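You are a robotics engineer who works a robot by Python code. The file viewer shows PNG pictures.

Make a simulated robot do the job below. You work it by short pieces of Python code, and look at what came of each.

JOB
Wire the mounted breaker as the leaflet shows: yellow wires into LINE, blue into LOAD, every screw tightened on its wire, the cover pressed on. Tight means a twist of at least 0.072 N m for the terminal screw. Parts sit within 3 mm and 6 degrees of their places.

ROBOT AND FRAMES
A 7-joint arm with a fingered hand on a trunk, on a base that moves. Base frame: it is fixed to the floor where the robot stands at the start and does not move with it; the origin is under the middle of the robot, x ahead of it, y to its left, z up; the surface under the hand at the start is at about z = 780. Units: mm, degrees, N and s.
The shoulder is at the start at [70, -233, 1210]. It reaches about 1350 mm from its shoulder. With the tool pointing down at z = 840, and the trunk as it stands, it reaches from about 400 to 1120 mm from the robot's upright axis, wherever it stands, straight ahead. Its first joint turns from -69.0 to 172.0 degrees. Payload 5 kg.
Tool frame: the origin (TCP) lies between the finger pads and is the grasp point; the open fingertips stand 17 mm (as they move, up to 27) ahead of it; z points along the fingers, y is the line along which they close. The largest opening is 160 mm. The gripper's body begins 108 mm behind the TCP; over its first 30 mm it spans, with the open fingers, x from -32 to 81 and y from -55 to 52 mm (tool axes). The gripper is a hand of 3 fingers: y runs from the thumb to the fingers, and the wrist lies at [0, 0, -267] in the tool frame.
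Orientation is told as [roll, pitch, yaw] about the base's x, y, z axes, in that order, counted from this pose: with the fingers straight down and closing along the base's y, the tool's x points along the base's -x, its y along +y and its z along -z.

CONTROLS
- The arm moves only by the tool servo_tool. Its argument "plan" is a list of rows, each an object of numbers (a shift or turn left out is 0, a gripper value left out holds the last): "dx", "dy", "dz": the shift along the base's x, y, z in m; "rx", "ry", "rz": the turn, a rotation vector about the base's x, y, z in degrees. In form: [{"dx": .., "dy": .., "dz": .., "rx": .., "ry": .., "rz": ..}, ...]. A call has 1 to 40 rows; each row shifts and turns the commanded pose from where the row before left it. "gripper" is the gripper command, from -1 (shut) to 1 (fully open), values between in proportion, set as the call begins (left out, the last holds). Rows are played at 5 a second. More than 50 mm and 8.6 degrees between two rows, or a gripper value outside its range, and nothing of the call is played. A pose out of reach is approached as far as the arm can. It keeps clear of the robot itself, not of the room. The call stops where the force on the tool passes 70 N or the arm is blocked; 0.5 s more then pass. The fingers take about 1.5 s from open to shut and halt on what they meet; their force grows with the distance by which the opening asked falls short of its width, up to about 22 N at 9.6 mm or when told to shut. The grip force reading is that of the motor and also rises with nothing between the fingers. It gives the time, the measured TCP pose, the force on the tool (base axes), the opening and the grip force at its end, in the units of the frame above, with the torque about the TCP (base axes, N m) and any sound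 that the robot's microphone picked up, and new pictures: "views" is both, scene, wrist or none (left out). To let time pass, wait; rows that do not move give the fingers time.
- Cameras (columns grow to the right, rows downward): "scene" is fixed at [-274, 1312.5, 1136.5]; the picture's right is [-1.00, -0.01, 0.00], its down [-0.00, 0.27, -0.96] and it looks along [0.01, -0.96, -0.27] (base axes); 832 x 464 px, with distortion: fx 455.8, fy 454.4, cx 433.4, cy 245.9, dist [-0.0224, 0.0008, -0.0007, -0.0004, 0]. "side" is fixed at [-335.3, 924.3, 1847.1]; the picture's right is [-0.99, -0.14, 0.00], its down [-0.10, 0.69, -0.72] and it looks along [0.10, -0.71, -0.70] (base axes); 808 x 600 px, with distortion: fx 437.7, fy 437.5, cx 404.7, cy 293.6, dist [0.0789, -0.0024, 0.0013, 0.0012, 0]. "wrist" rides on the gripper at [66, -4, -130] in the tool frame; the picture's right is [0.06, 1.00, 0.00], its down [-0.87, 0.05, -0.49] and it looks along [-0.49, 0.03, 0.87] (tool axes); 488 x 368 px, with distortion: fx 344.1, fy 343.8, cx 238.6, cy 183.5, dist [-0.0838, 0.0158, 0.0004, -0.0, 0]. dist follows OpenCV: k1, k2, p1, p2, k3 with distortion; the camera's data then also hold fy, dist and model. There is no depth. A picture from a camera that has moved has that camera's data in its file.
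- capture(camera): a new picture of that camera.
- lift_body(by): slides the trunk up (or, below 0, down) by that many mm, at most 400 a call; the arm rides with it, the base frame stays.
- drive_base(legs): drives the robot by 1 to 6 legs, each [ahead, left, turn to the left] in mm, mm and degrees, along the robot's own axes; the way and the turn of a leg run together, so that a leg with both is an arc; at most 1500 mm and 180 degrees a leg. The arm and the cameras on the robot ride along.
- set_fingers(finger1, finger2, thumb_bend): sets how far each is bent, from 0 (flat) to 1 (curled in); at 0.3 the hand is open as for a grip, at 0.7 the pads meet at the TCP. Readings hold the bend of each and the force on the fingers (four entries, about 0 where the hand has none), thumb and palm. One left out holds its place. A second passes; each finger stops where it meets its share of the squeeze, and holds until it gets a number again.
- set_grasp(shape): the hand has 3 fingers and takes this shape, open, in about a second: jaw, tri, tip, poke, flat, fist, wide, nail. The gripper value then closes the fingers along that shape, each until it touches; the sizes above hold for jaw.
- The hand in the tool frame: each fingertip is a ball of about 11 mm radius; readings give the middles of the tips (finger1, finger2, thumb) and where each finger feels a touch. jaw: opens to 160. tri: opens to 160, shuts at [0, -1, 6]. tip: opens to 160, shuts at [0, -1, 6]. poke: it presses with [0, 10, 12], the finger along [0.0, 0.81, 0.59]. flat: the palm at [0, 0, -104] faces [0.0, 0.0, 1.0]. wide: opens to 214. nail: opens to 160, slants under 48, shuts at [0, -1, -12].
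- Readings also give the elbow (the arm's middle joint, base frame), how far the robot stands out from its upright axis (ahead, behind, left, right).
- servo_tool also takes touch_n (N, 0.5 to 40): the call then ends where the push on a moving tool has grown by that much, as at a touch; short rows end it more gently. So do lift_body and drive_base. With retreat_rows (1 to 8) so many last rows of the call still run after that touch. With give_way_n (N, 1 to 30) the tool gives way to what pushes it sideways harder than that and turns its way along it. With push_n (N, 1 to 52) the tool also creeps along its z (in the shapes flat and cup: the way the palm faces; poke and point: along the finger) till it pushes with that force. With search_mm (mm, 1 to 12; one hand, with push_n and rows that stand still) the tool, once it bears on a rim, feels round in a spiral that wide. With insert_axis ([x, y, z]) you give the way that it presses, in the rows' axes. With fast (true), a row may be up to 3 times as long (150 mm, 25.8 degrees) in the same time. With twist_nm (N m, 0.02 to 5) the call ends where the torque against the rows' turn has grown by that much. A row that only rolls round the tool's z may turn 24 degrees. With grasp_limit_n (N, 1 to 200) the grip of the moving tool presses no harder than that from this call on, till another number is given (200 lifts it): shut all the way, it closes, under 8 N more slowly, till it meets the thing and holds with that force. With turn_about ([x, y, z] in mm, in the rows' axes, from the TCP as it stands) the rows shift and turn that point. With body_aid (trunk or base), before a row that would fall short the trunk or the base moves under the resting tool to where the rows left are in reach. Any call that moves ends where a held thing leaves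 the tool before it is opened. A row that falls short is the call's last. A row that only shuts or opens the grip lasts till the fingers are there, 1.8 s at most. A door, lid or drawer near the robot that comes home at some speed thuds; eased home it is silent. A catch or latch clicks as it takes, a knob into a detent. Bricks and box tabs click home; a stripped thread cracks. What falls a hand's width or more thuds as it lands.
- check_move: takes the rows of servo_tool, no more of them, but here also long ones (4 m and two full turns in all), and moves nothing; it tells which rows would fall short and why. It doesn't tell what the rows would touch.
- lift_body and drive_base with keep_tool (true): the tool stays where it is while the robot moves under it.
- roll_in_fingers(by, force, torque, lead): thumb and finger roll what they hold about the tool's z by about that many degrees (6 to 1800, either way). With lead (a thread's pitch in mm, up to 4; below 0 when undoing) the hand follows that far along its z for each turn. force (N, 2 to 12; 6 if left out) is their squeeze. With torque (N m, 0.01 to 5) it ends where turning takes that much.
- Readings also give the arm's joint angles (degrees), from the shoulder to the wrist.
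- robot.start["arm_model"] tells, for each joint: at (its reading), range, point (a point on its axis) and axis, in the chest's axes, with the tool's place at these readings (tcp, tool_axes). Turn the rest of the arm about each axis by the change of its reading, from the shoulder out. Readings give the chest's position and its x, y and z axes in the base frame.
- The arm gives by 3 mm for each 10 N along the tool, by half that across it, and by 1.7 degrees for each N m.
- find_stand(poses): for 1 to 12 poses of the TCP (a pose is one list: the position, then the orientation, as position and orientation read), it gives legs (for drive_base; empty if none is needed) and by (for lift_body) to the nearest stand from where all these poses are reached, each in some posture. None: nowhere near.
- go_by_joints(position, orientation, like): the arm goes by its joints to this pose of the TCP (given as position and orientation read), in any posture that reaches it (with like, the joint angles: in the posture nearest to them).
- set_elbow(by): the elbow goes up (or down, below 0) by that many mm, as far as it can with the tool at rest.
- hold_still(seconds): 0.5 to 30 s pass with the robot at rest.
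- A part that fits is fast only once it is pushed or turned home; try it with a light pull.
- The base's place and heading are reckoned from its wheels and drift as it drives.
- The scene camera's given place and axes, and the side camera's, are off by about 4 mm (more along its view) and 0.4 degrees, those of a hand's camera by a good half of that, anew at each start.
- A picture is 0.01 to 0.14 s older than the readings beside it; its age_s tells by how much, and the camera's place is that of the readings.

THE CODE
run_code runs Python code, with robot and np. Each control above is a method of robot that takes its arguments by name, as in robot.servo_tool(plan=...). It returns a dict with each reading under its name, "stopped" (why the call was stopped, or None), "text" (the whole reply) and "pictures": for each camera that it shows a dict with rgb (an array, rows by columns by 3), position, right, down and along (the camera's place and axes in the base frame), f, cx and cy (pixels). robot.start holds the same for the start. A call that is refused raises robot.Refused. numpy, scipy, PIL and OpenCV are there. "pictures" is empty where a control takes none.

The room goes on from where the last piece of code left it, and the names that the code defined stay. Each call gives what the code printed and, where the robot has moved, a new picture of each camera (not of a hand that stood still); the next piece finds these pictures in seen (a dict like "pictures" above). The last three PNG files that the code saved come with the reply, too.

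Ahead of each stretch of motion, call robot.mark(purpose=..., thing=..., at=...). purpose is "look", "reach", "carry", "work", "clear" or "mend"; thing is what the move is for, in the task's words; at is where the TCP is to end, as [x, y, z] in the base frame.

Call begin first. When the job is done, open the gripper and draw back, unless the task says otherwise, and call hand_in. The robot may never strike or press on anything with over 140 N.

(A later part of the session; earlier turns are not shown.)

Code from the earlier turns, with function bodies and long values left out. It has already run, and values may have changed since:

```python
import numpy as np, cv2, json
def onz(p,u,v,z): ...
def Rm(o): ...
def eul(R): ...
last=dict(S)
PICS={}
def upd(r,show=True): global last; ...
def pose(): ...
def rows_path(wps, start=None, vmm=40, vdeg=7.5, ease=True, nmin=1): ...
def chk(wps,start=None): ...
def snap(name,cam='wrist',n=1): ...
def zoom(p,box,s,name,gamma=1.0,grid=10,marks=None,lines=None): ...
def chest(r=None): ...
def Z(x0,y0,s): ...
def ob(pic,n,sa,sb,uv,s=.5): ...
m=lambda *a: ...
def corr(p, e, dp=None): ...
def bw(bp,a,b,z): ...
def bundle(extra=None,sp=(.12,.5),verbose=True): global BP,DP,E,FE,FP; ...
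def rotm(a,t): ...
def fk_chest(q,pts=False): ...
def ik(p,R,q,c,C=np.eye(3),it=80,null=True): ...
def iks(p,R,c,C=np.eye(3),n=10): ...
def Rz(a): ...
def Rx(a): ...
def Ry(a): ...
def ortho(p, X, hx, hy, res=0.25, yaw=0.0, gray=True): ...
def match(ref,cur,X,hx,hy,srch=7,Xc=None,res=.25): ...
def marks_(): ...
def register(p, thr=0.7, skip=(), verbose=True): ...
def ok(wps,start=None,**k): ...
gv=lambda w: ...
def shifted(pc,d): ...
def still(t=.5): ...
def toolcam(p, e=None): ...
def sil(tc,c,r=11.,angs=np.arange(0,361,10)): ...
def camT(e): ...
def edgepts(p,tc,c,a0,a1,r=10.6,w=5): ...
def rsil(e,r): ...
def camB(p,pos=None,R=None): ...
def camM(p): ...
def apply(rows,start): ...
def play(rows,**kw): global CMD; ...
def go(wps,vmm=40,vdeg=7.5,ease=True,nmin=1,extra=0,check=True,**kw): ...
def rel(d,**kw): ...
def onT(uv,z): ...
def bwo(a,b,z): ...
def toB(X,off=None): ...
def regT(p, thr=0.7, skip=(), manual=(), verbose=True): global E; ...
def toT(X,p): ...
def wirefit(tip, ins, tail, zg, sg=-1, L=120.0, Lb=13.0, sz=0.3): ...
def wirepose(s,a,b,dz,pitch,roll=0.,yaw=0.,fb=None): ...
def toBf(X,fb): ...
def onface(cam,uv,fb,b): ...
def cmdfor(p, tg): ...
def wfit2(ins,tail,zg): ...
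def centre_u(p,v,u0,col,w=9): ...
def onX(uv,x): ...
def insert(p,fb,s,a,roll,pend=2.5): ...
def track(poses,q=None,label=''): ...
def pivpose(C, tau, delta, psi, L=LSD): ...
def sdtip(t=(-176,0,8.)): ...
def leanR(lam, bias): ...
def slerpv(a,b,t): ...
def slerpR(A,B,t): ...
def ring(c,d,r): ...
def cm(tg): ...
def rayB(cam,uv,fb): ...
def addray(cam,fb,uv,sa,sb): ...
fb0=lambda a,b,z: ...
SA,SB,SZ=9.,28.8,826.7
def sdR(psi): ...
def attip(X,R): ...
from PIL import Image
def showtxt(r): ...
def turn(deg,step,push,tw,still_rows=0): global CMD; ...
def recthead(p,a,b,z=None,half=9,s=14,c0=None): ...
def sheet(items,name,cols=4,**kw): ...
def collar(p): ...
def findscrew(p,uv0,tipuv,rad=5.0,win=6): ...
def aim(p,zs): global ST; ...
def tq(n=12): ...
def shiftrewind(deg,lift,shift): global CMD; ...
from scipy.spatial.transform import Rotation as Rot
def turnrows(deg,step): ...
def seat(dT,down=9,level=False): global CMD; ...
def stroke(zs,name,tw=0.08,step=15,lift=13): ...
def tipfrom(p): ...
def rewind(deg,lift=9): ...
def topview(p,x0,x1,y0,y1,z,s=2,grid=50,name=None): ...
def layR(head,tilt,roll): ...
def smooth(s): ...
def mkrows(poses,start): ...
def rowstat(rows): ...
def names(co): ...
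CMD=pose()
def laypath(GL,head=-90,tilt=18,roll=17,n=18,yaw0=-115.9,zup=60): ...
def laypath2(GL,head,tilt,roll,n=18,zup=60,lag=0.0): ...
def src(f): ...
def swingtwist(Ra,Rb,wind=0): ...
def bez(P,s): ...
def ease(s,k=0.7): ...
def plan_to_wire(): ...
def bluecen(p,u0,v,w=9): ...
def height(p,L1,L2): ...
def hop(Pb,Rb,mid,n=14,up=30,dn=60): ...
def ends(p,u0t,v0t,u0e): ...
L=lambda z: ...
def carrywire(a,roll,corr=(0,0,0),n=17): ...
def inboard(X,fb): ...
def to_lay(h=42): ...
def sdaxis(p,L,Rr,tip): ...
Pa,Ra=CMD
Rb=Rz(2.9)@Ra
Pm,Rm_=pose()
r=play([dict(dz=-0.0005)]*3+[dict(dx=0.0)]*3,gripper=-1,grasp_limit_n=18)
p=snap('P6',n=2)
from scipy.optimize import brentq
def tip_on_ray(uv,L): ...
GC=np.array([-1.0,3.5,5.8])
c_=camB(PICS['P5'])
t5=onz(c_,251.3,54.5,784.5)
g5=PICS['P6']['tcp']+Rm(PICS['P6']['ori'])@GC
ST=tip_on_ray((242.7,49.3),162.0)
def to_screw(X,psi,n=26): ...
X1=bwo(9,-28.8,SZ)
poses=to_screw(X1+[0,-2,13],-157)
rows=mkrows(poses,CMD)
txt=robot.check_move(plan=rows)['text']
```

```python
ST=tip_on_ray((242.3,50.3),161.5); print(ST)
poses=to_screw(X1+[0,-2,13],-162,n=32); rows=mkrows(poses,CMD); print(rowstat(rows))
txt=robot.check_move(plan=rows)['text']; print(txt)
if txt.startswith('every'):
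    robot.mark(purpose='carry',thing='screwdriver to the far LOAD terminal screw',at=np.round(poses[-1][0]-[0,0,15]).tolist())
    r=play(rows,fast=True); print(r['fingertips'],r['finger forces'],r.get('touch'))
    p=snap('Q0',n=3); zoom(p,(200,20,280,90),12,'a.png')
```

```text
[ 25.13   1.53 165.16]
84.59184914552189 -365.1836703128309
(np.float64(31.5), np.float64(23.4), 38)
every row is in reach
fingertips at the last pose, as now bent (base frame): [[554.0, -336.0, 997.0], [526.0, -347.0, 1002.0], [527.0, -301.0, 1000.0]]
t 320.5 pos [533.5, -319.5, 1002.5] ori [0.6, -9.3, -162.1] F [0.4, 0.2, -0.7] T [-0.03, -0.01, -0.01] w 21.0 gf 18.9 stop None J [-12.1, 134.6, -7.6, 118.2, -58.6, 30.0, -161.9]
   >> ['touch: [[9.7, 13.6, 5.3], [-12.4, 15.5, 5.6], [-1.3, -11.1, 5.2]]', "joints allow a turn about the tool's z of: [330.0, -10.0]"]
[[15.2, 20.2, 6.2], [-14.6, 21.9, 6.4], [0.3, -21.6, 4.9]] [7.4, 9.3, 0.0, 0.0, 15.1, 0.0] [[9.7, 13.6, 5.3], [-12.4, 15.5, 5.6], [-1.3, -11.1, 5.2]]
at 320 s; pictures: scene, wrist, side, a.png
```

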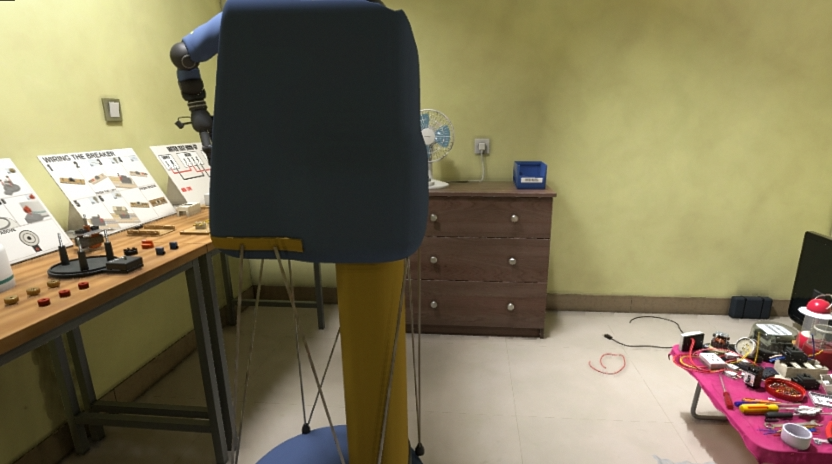

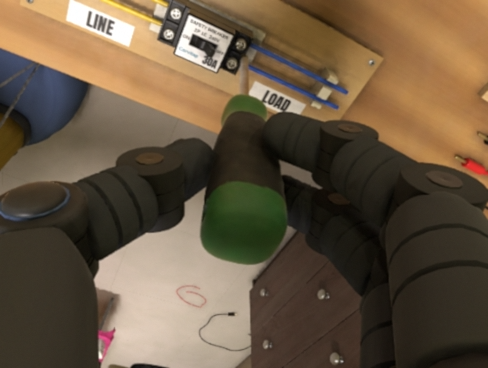

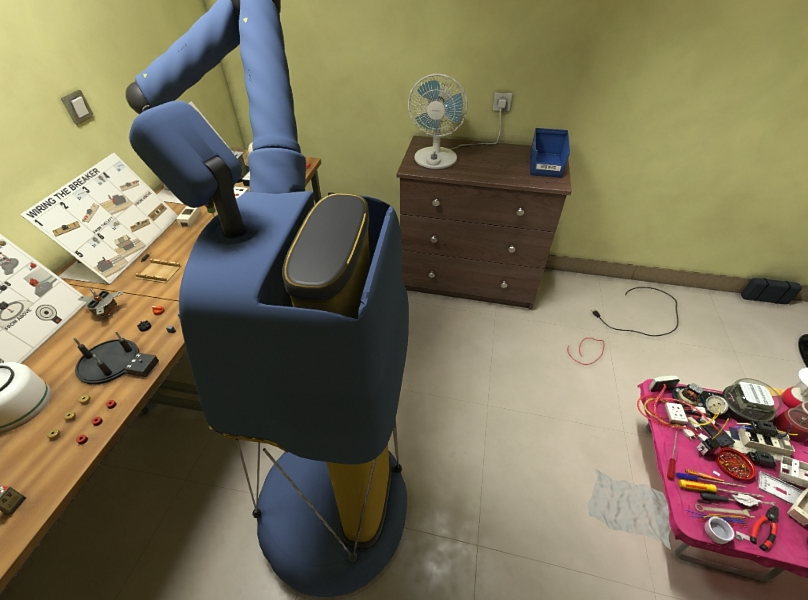

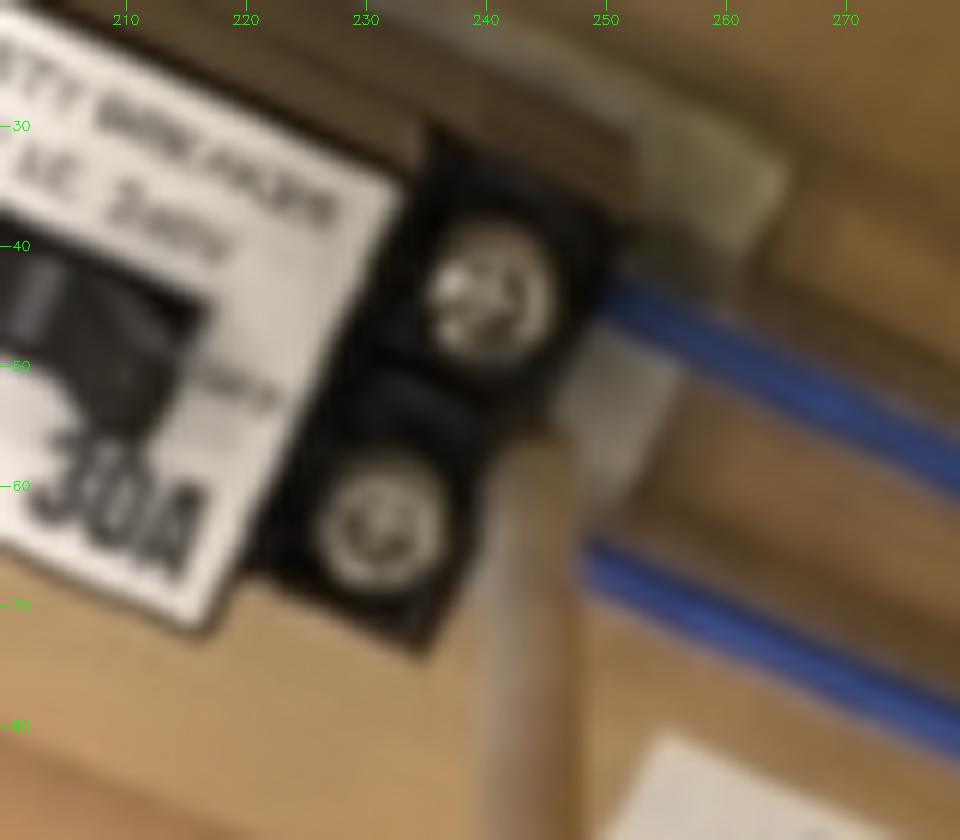

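```python
p=PICS['Q0']; c_=camB(p)
ST=tip_on_ray((244.3,54.0),161.0); print(ST)
tipB=p['tcp']+Rm(p['ori'])@ST
s1=onz(c_,240.4,44.7,824.7); s2=onz(c_,231.2,63.4,824.7); print(tipB,s1,s2,np.linalg.norm(s1-s2))
dB=s1-tipB; print(dB)
robot.mark(purpose='work',thing='far LOAD terminal screw',at=[536,-318,986])
rows=[dict(dx=dB[0]*0.6e-3,dy=dB[1]*0.6e-3,dz=-0.002),dict(dx=dB[0]*0.4e-3,dy=dB[1]*0.4e-3,dz=-0.003)]+[dict(dz=-0.004)]*4
r=play(rows,touch_n=2.5)
print('tip',CMD[0]+CMD[1]@ST)
p=snap('Q1',n=3); zoom(p,(200,20,280,90),12,'a.png')
```

```text
[ 22.32   3.36 165.1 ]
[ 530.64 -325.77  836.  ] [ 533.38 -321.31  824.7 ] [ 515.55 -319.81  824.7 ] 17.88789123598127
[  2.74   4.46 -11.3 ]
t 322.4 pos [536.4, -315.3, 988.8] ori [0.5, -9.3, -162.2] F [-0.3, 0.5, -0.5] T [0.0, -0.02, 0.01] w 21.0 gf 17.8 stop stopped in row 6: the force on the tool changed by as much as was asked; the commanded pose now lies on the row's line, as far along as the tool got J [-13.8, 134.0, -6.9, 118.5, -57.9, 28.7, -160.8]
   >> ['touch: [[9.7, 14.3, 5.7], [-11.3, 14.5, 4.9], [-1.3, -12.0, 5.5]]', "joints allow a turn about the tool's z of: [330.0, -10.0]", "stopped in row 6: the force on the tool changed by as much as was asked; the commanded pose now lies on the row's line, as far along as the tool got"]
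   (commanded pose taken from the reading; off by [ 0.9  1.3 -5.1] )
tip [ 533.44 -321.29  822.3 ]
at 322 s; pictures: scene, wrist, side, a.png
```

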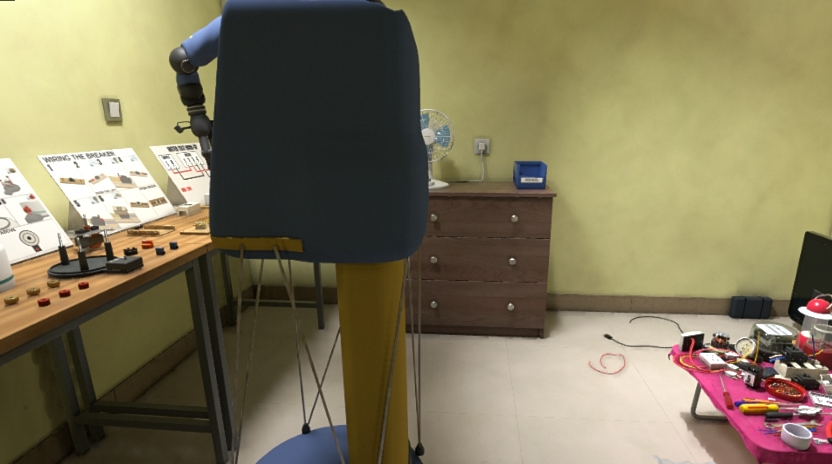

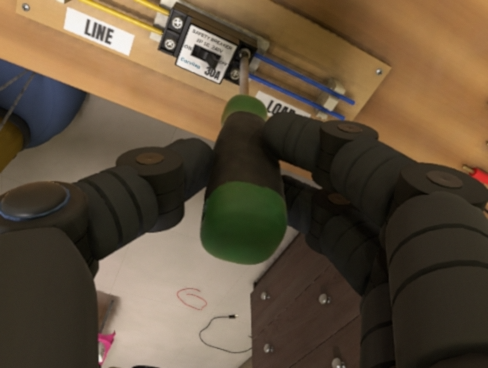

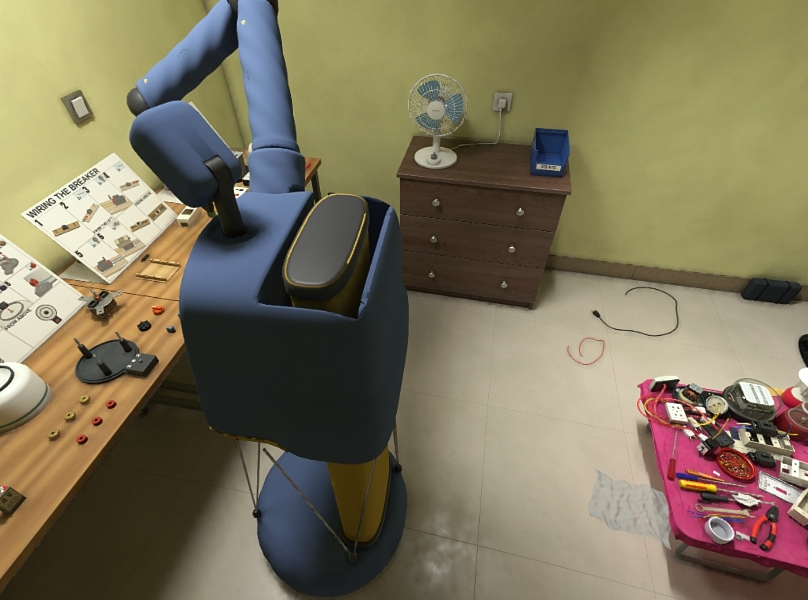

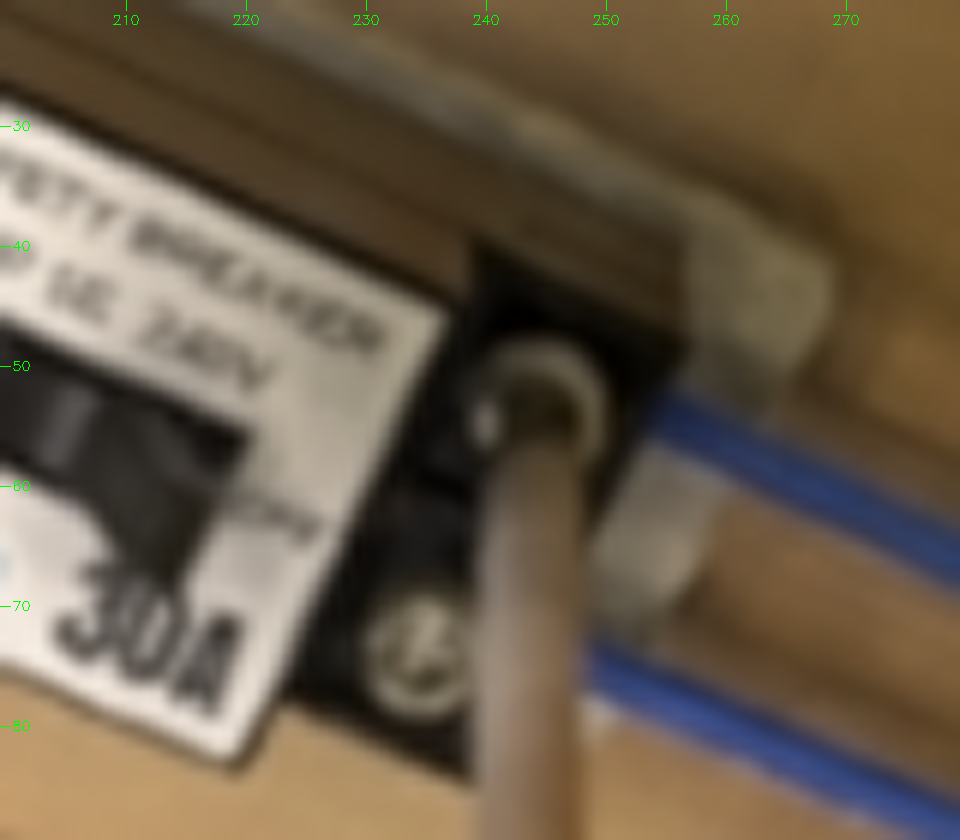

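```python
Pa,Ra=CMD; tipB=Pa+Ra@ST; g=Pa+Ra@GC
f_,ang,tw=swingtwist(Ra,Rm([0,0,-162.2])); 
g1=np.array([tipB[0],tipB[1],tipB[2]+161.0]); print(g,g1,ang,tw)
poses=[(Pa+[0,0,-1.5],Ra)]
for s in (0.1,0.28,0.5,0.72,0.9,1.0):
    R=f_(s,s); poses.append((g+(g1-g)*s+[0,0,-1.5]-R@GC,R))
r=play(mkrows(poses,CMD),push_n=7); print(r['fingertips'],r['finger forces'])
p=snap('Q2',n=3); zoom(p,(200,55,280,125),12,'a.png')
```

```text
[ 535.66 -319.27  983.27] [ 533.44 -321.29  983.3 ] 9.31331308358487 0.04066848905064823
t 324.1 pos [532.8, -318.0, 988.5] ori [-0.1, -0.6, -162.2] F [-1.3, -0.5, 8.0] T [-0.07, 0.17, 0.02] w 22.3 gf 17.6 stop None J [-4.5, 129.0, -12.2, 121.5, -54.8, 24.1, -161.3]
   >> ['touch: [[10.1, 13.1, 6.0], [-12.0, 14.7, 4.2], [-0.5, -12.3, 3.3]]', "joints allow a turn about the tool's z of: [330.0, -10.0]"]
   (commanded pose taken from the reading; off by [ 0.5  0.3 -0.9] )
[[15.2, 20.2, 6.2], [-13.9, 22.2, 4.3], [0.3, -21.6, 4.9]] [5.9, 13.2, 0.1, 0.0, 17.8, 0.0]
at 324 s; pictures: scene, wrist, side, a.png
```

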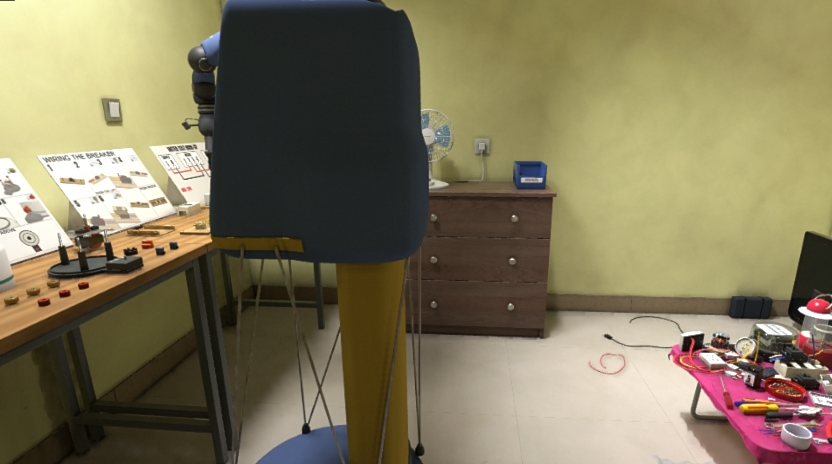

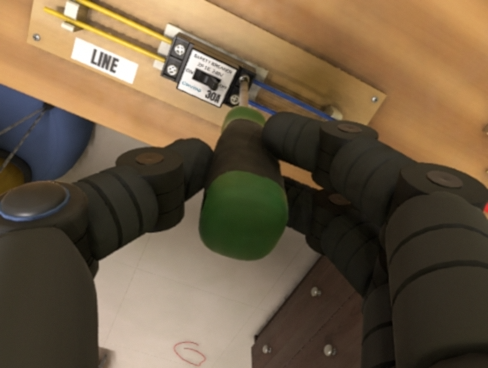

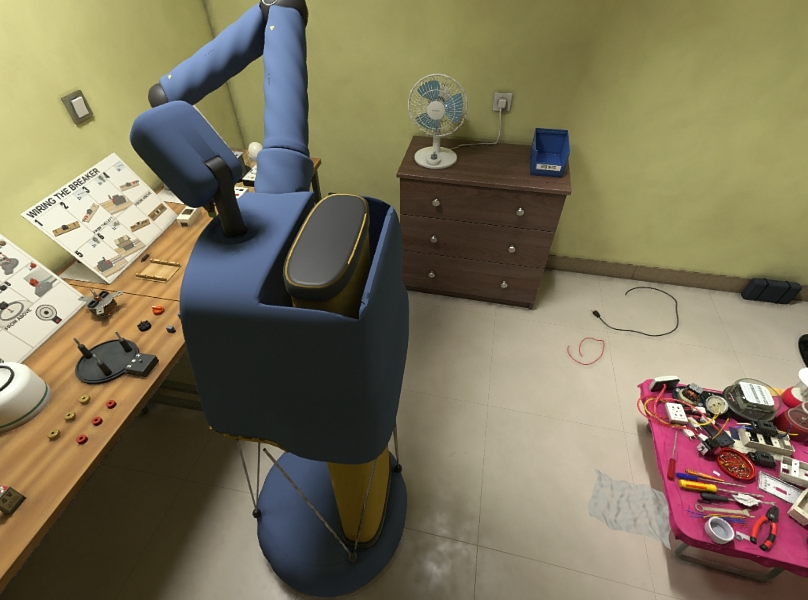

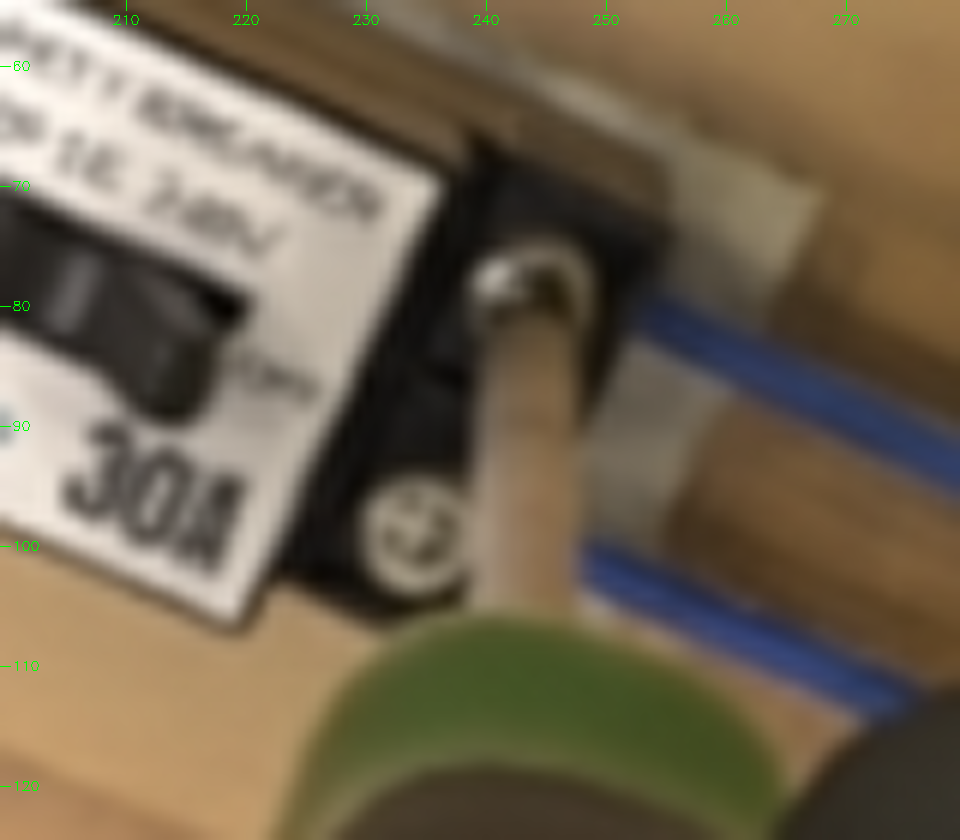

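```python
t=onT((243.7,79.5),163.0); ST=np.array([t[0],t[1],166.0]); print(ST)
def turnrows(deg,step):
    n=int(np.ceil(abs(deg)/step))
    return [dict(rz=float(-deg/n)) for i in range(n)]
r=turn(328,15,7,0.08); print(r['finger forces'])
p=snap('Q3',n=3); zoom(p,(200,55,280,125),12,'a.png')
```

```text
[  1.96   4.22 166.  ]
t 329.4 pos [530.6, -318.1, 986.9] ori [0.1, -0.1, -130.0] F [-0.6, -0.8, 7.0] T [-0.14, 0.08, 0.0] w 22.4 gf 18.3 stop None J [-1.0, 109.0, 2.8, 120.2, -81.9, 16.7, 162.3]
   >> joints allow a turn about the tool's z of: [10.0, -340.0]
tip [ 535.1 -319.7  820.9]
[7.2, 12.3, 0.0, 0.0, 17.4, 0.0]
at 329 s; pictures: scene, wrist, side, a.png
```

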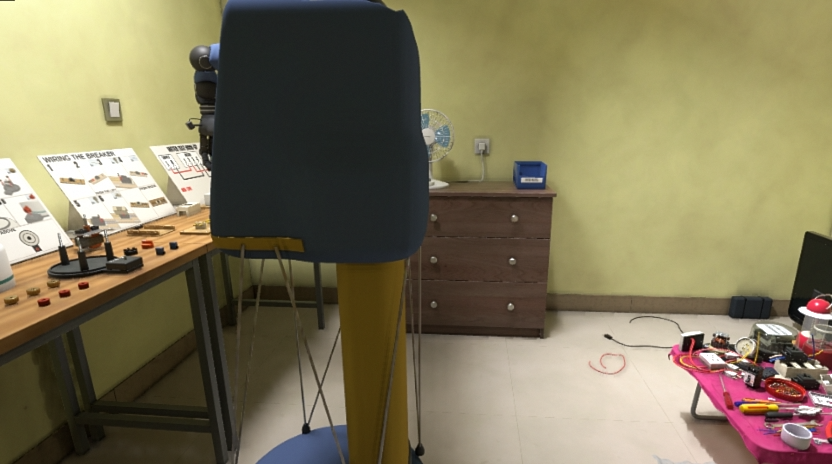

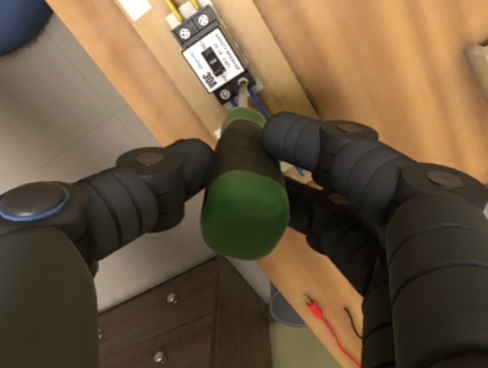

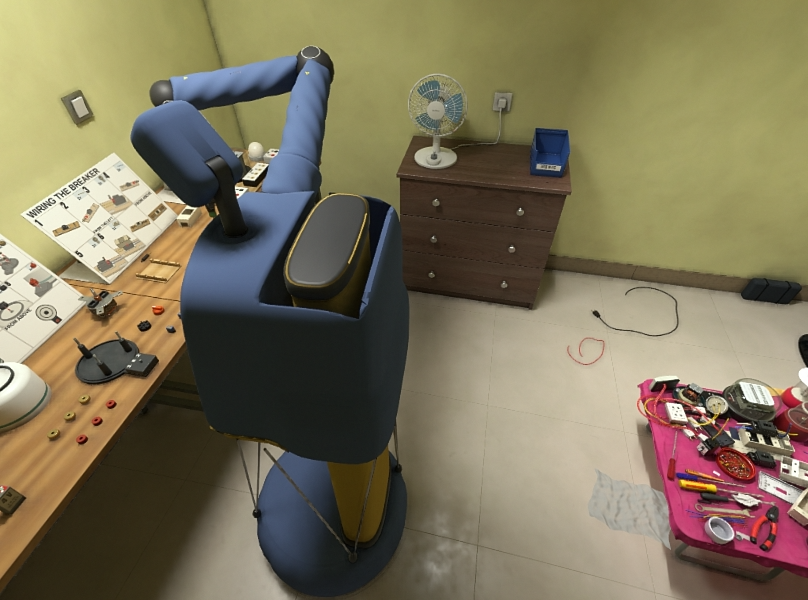

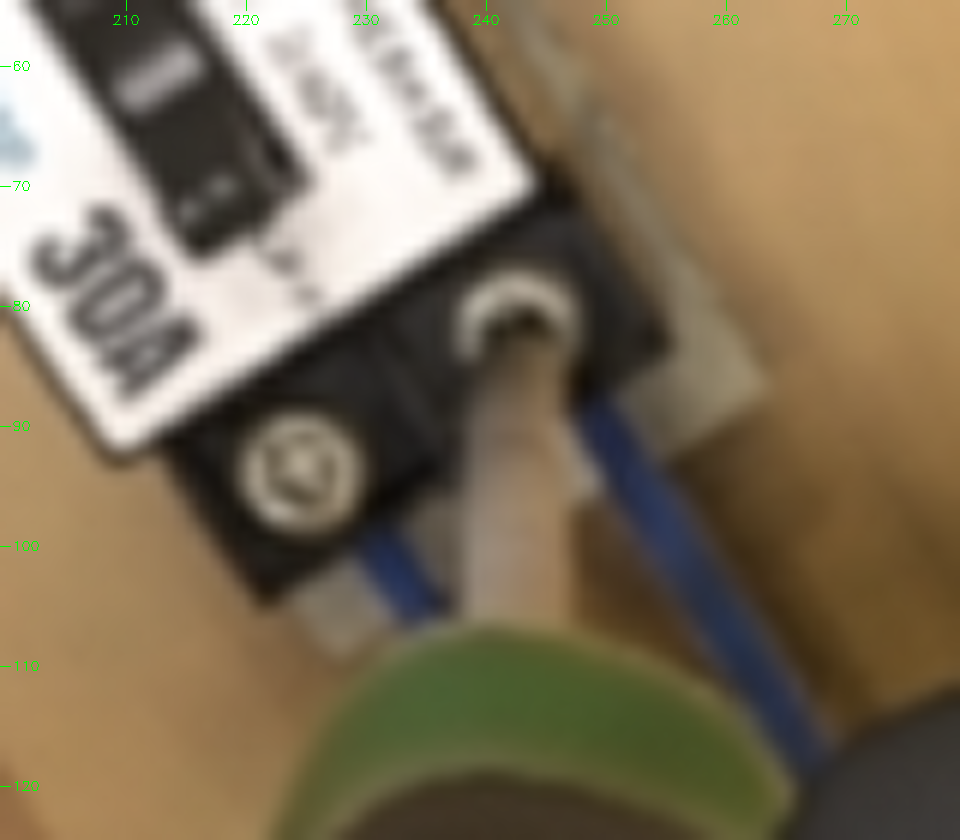

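```python
Pa,Ra=CMD; g=Pa+Ra@GC
poses=[]
for a_ in (1.2,2.8,4.2,4.2,2.8,1.2,0,0):
    R=Ra@Ry(a_); poses.append((g-R@GC,R))
print(np.round(poses[2][1][:,2],3),np.round(Ra[:,0],2))
rows=mkrows(poses,CMD); print(robot.check_move(plan=rows)['text'])
r=play(rows,push_n=7); print(r['fingertips'],r['finger forces'])
p=snap('Q4',n=3); zoom(p,(200,55,280,125),8,'a.png')
```

```text
[ 0.05  0.05 -1.  ] [ 0.64  0.77 -0.  ]
every row is in reach
fingertips at the last pose, as now bent (base frame): [[556.0, -320.0, 978.0], [539.0, -344.0, 979.0], [516.0, -306.0, 980.0]]
t 331.3 pos [531.5, -320.0, 988.2] ori [0.2, 0.0, -130.1] F [-0.4, -0.1, 6.8] T [-0.08, 0.06, -0.02] w 22.0 gf 17.7 stop None J [-0.7, 108.5, 2.9, 120.2, -82.3, 16.5, 162.2]
   >> ['touch: [[10.4, 13.0, 5.5], [-12.2, 15.0, 4.8], [-1.5, -12.1, 4.4]]', "joints allow a turn about the tool's z of: [10.0, -340.0]"]
   (commanded pose taken from the reading; off by [-0.9  1.9 -1.3] )
[[15.2, 20.2, 6.2], [-13.9, 22.2, 4.3], [0.0, -19.9, 3.7]] [7.8, 11.5, 0.0, 0.0, 17.2, 0.0]
at 331 s; pictures: scene, wrist, side, a.png
```

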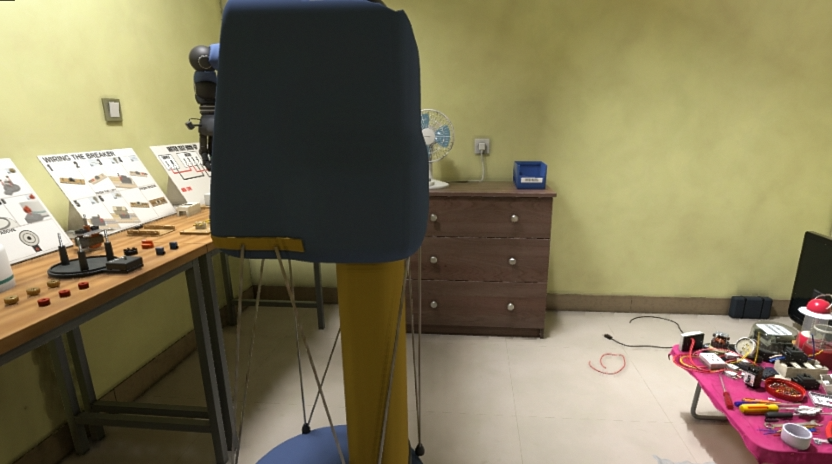

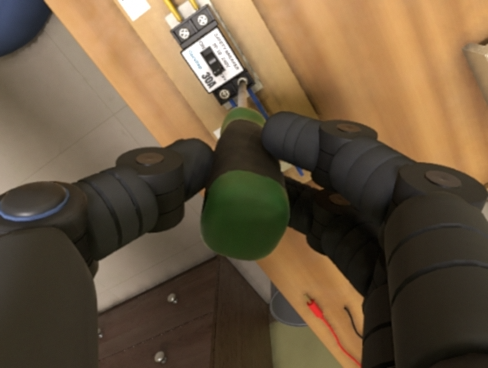

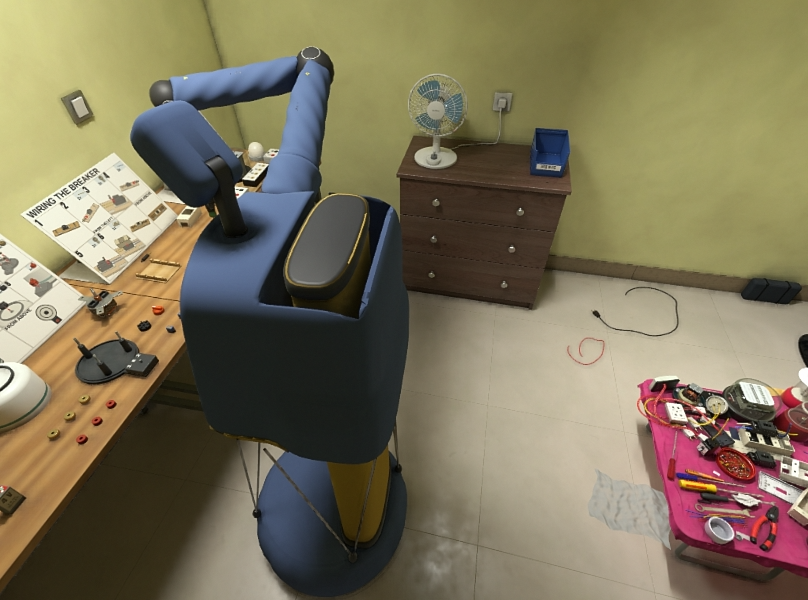

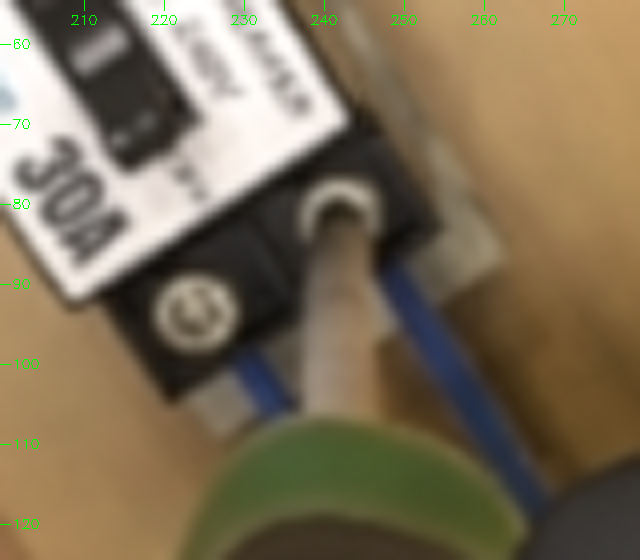

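```python
r=play([dict(dz=0.004),dict(dz=0.006),dict(dz=0.005)]); print(r['fingertips'],r['finger forces'])
p=snap('Q5',n=3); zoom(p,(200,50,280,120),12,'a.png')
```

```text
t 332.3 pos [530.2, -319.5, 1000.4] ori [0.1, 0.1, -130.1] F [-0.2, 0.4, -1.0] T [-0.04, -0.02, 0.01] w 21.8 gf 18.0 stop None J [0.5, 113.2, -1.0, 120.5, -77.4, 19.2, 162.7]
   >> ['touch: [[10.3, 13.5, 5.6], [-11.5, 14.9, 4.7], [-1.5, -13.0, 3.6]]', "joints allow a turn about the tool's z of: [10.0, -340.0]"]
[[15.2, 20.2, 6.2], [-13.9, 22.2, 4.3], [0.0, -19.9, 3.7]] [8.5, 9.6, 0.0, 0.0, 15.5, 0.1]
at 332 s; pictures: scene, wrist, side, a.png
```

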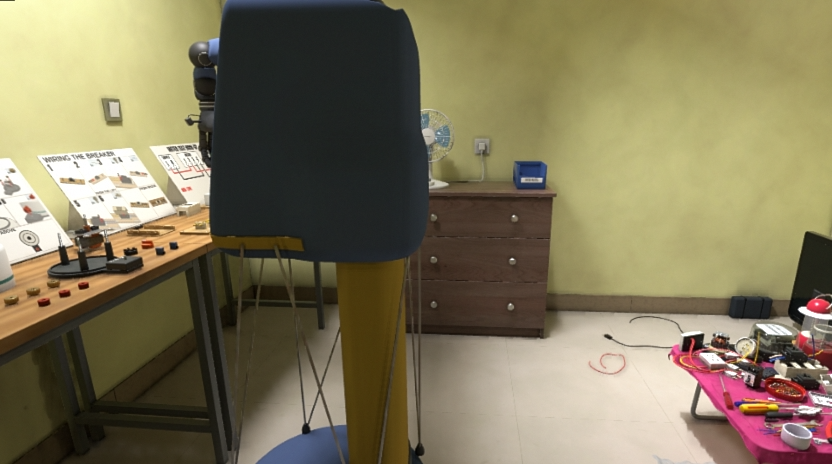

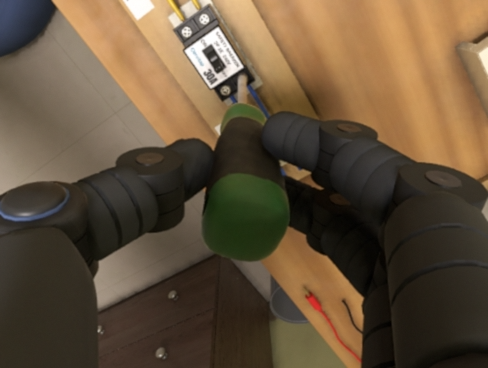

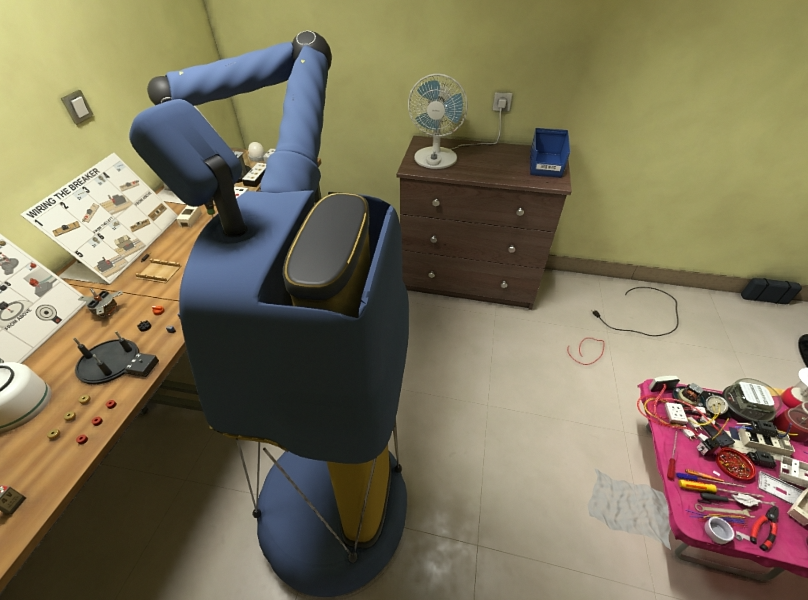

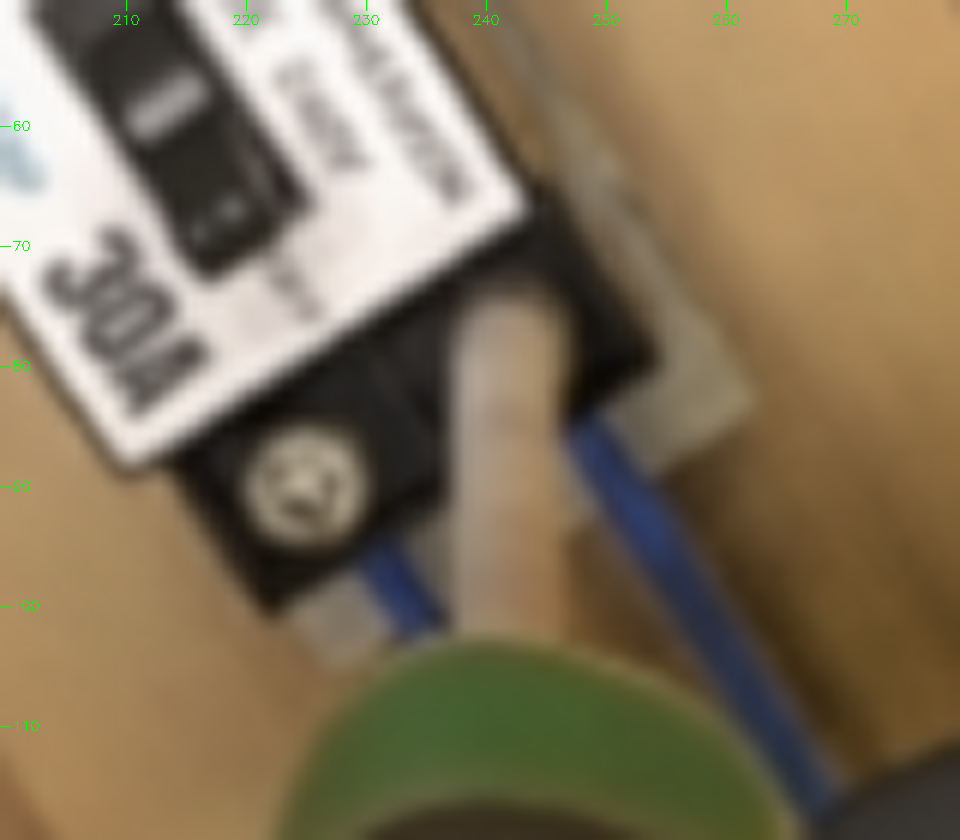

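```python
t=onT((242.0,72.4),165.0); ST=np.array([t[0],t[1],166.0]); print(ST)
GC=np.array([-1.0,2.8,5.5])
def rewind_to(Xxy,psi,lift=0.0):
    Pa,Ra=CMD; T0=Pa+Ra@ST; Rb=sdR(psi)
    f,ang,tw=swingtwist(Ra,Rb)
    while tw>-20: f,ang,tw=swingtwist(Ra,Rb,-1); break
    n=int(np.ceil(abs(tw)/23.5))
    poses=[]
    if lift: poses=[(Pa+[0,0,lift*0.45],Ra),(Pa+[0,0,lift],Ra),(Pa+[0,0,lift],Ra)]
    T0=T0+[0,0,lift]; T1=np.array([Xxy[0],Xxy[1],T0[2]])
    for i in range(1,n+1):
        s=i/n; R=f(s,s); tt=T0+(T1-T0)*min(1,s*1.5); poses.append((tt-R@ST,R))
    r=play(mkrows(poses,CMD),fast=True)
    print('tip',np.round(pose()[0]+pose()[1]@ST,1)); return r
r=rewind_to((533.6,-321.5),-160)
p=snap('Q6',n=3); zoom(p,(200,45,280,115),12,'a.png'); print(collar(p))
```

```text
[  7.34   2.45 166.  ]
t 335.8 pos [533.1, -316.7, 1000.4] ori [-0.3, -2.5, -160.0] F [-0.4, 0.3, -1.4] T [-0.03, -0.02, 0.0] w 21.0 gf 17.5 stop None J [-8.0, 138.1, -16.2, 121.2, -45.1, 28.5, -161.3]
   >> ['touch: [[10.0, 12.9, 5.7], [-11.6, 14.4, 5.2], [-0.3, -11.4, 4.6]]', "joints allow a turn about the tool's z of: [340.0, -10.0]"]
tip [ 533.7 -318.2  834.2]
[240.91 102.28]
at 336 s; pictures: scene, wrist, side, a.png
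```

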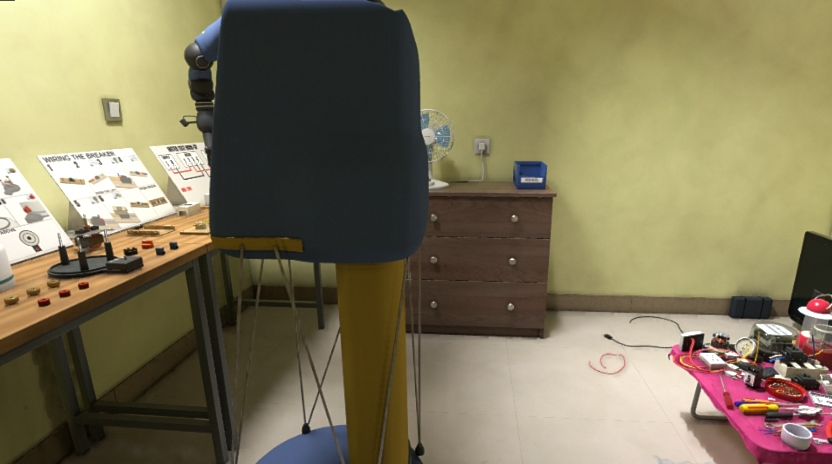

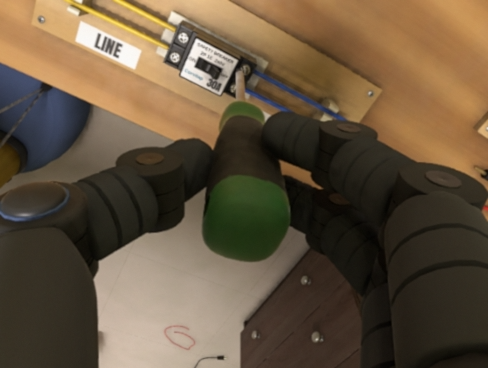

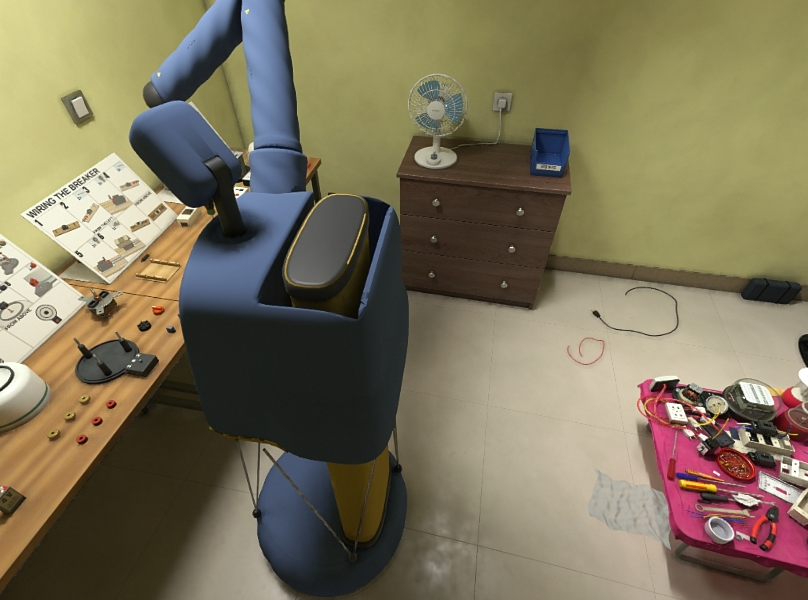

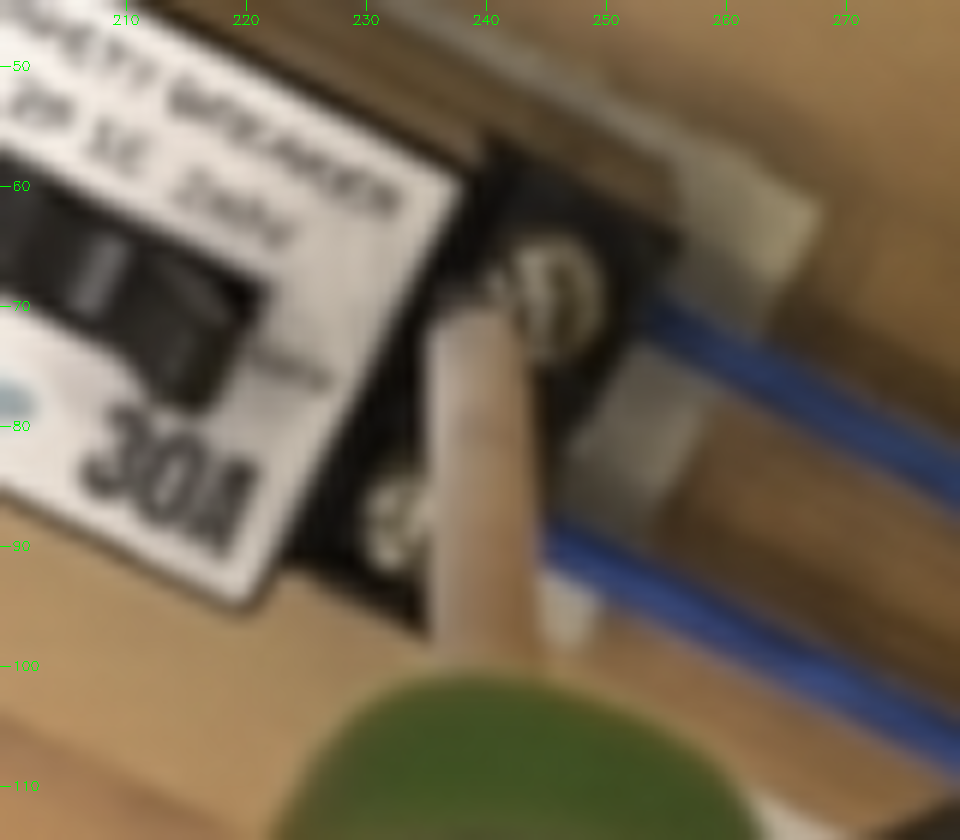

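```python
def seat2(p,tipuv,scruv,zs,depth=6.0):
    global ST,CMD
    t=onT(tipuv,165.0); ST=np.array([t[0],t[1],166.0])
    Rp=Rm(p['ori']); tipB=p['tcp']+Rp@ST; s=onz(camB(p),scruv[0],scruv[1],zs); dB=s-tipB
    print('ST',np.round(ST,1),'tip',np.round(tipB,1),'screw',np.round(s,1),'d',np.round(dB,1))
    Pa,Ra=CMD; T0=Pa+Ra@ST
    dT=(ST-GC)/np.linalg.norm(ST-GC); cur=Ra@dT; Rb=Rot.from_rotvec(np.cross(cur,[0,0,-1.0])).as_matrix()@Ra
    h=-dB[2]; tot=h+depth
    f,_,_=swingtwist(Ra,Rb)
    poses=[(T0+[dB[0]*0.6,dB[1]*0.6,-0.1*h]-f(.6,.6)@ST,f(.6,.6)),(T0+[dB[0],dB[1],-0.35*h]-Rb@ST,Rb)]
    for s_ in (0.25,0.5,0.75,1.0): poses.append((T0+[dB[0],dB[1],-0.35*h-(tot-0.35*h)*s_]-Rb@ST,Rb))
    r=upd(robot.servo_tool(plan=mkrows(poses,CMD),touch_n=2.5)); CMD=pose()
    print('tip',np.round(CMD[0]+CMD[1]@ST,1)); return r
def turn2(deg,step,push,tw):
    for st in (step,12,8.5):
        try: return turn(deg,min(st,step),push,tw)
        except robot.Refused as e: print('refused',st,e)
r=seat2(PICS['Q6'],(239.0,68.9),(244.8,69.6),824.0)
p=snap('Q7',n=2); zoom(p,(200,45,280,115),8,'b.png')
```

```text
ST [ 10.1  -0.2 166. ] tip [ 535.4 -314.7  834.1] screw [ 534.4 -320.5  824. ] d [ -1.   -5.8 -10.1]
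t 337.6 pos [533.2, -319.7, 988.4] ori [0.8, -3.6, -160.1] F [-0.1, 0.3, -0.5] T [-0.02, 0.01, -0.02] w 21.6 gf 18.5 stop stopped in row 6: the force on the tool changed by as much as was asked; the commanded pose now lies on the row's line, as far along as the tool got J [-9.1, 135.7, -13.9, 121.1, -48.9, 26.2, -161.6]
tip [ 533.6 -321.8  822.1]
at 338 s; pictures: scene, wrist, side, b.png
```

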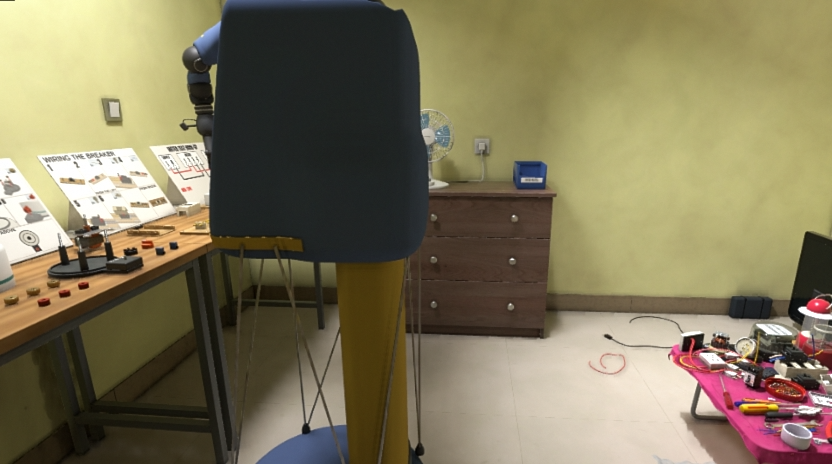

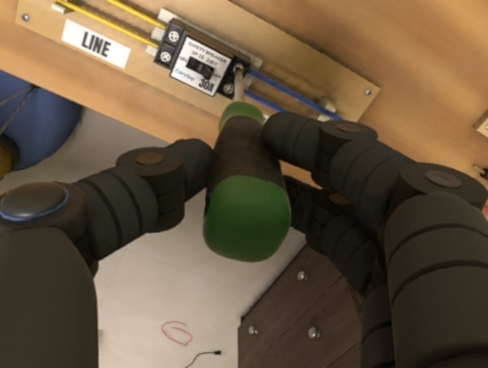

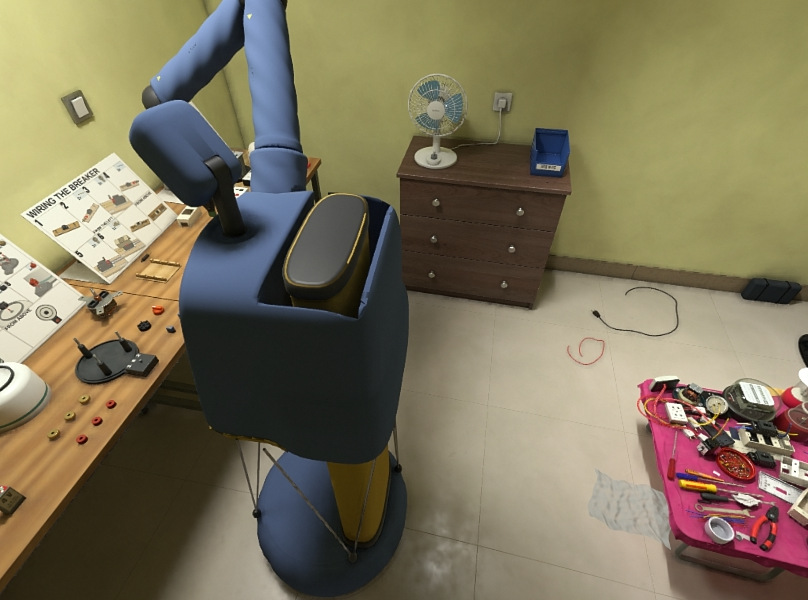

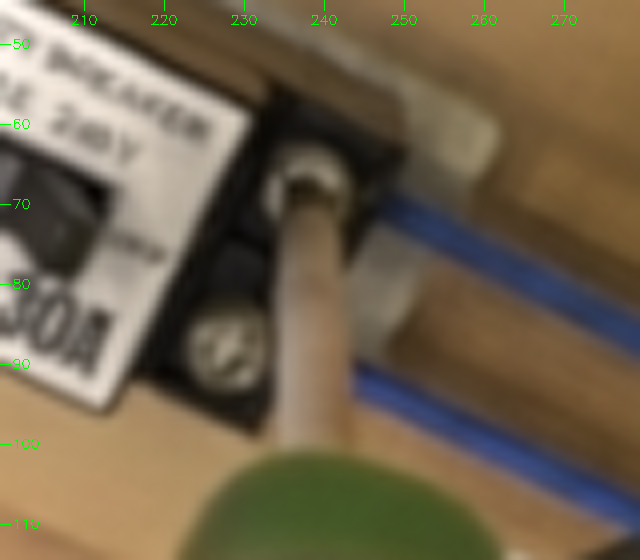

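```python
def stroke2(name,step=15,tw=0.08,push=7):
    deg=min(332,163-last['joint angles'][6]+5)
    r=turn2(deg,step,push,tw)
    p=snap(name+'e',n=2); zoom(p,(200,45,280,115),8,'b.png')
    if r['stopped']: return r
    r=shiftrewind(deg,15,(0,0))
    p=snap(name,n=3); zoom(p,(200,45,280,115),12,'a.png'); print(collar(p))
    return r
t=onT((238.2,68.4),163.5); ST=np.array([t[0],t[1],166.0])
r=stroke2('Q8')
```

```text
t 342.6 pos [534.2, -319.9, 986.4] ori [0.7, -3.9, -129.6] F [0.2, -0.3, 6.7] T [0.01, 0.05, 0.03] w 21.6 gf 18.1 stop None J [-6.0, 113.5, 4.0, 120.4, -79.2, 16.7, 163.3]
   >> joints allow a turn about the tool's z of: [10.0, -340.0]
tip [ 534.7 -321.   820.1]
t 346.9 pos [535.2, -321.0, 999.8] ori [1.0, -3.6, -160.0] F [0.2, 0.6, -0.7] T [-0.01, -0.03, 0.04] w 21.3 gf 18.2 stop None J [-8.8, 137.9, -15.0, 121.1, -47.0, 27.4, -161.3]
   >> joints allow a turn about the tool's z of: [340.0, -10.0]
tip [ 536.1 -322.7  833.5]
[240.94 102.43]
at 347 s; pictures: scene, wrist, side, b.png, a.png
```

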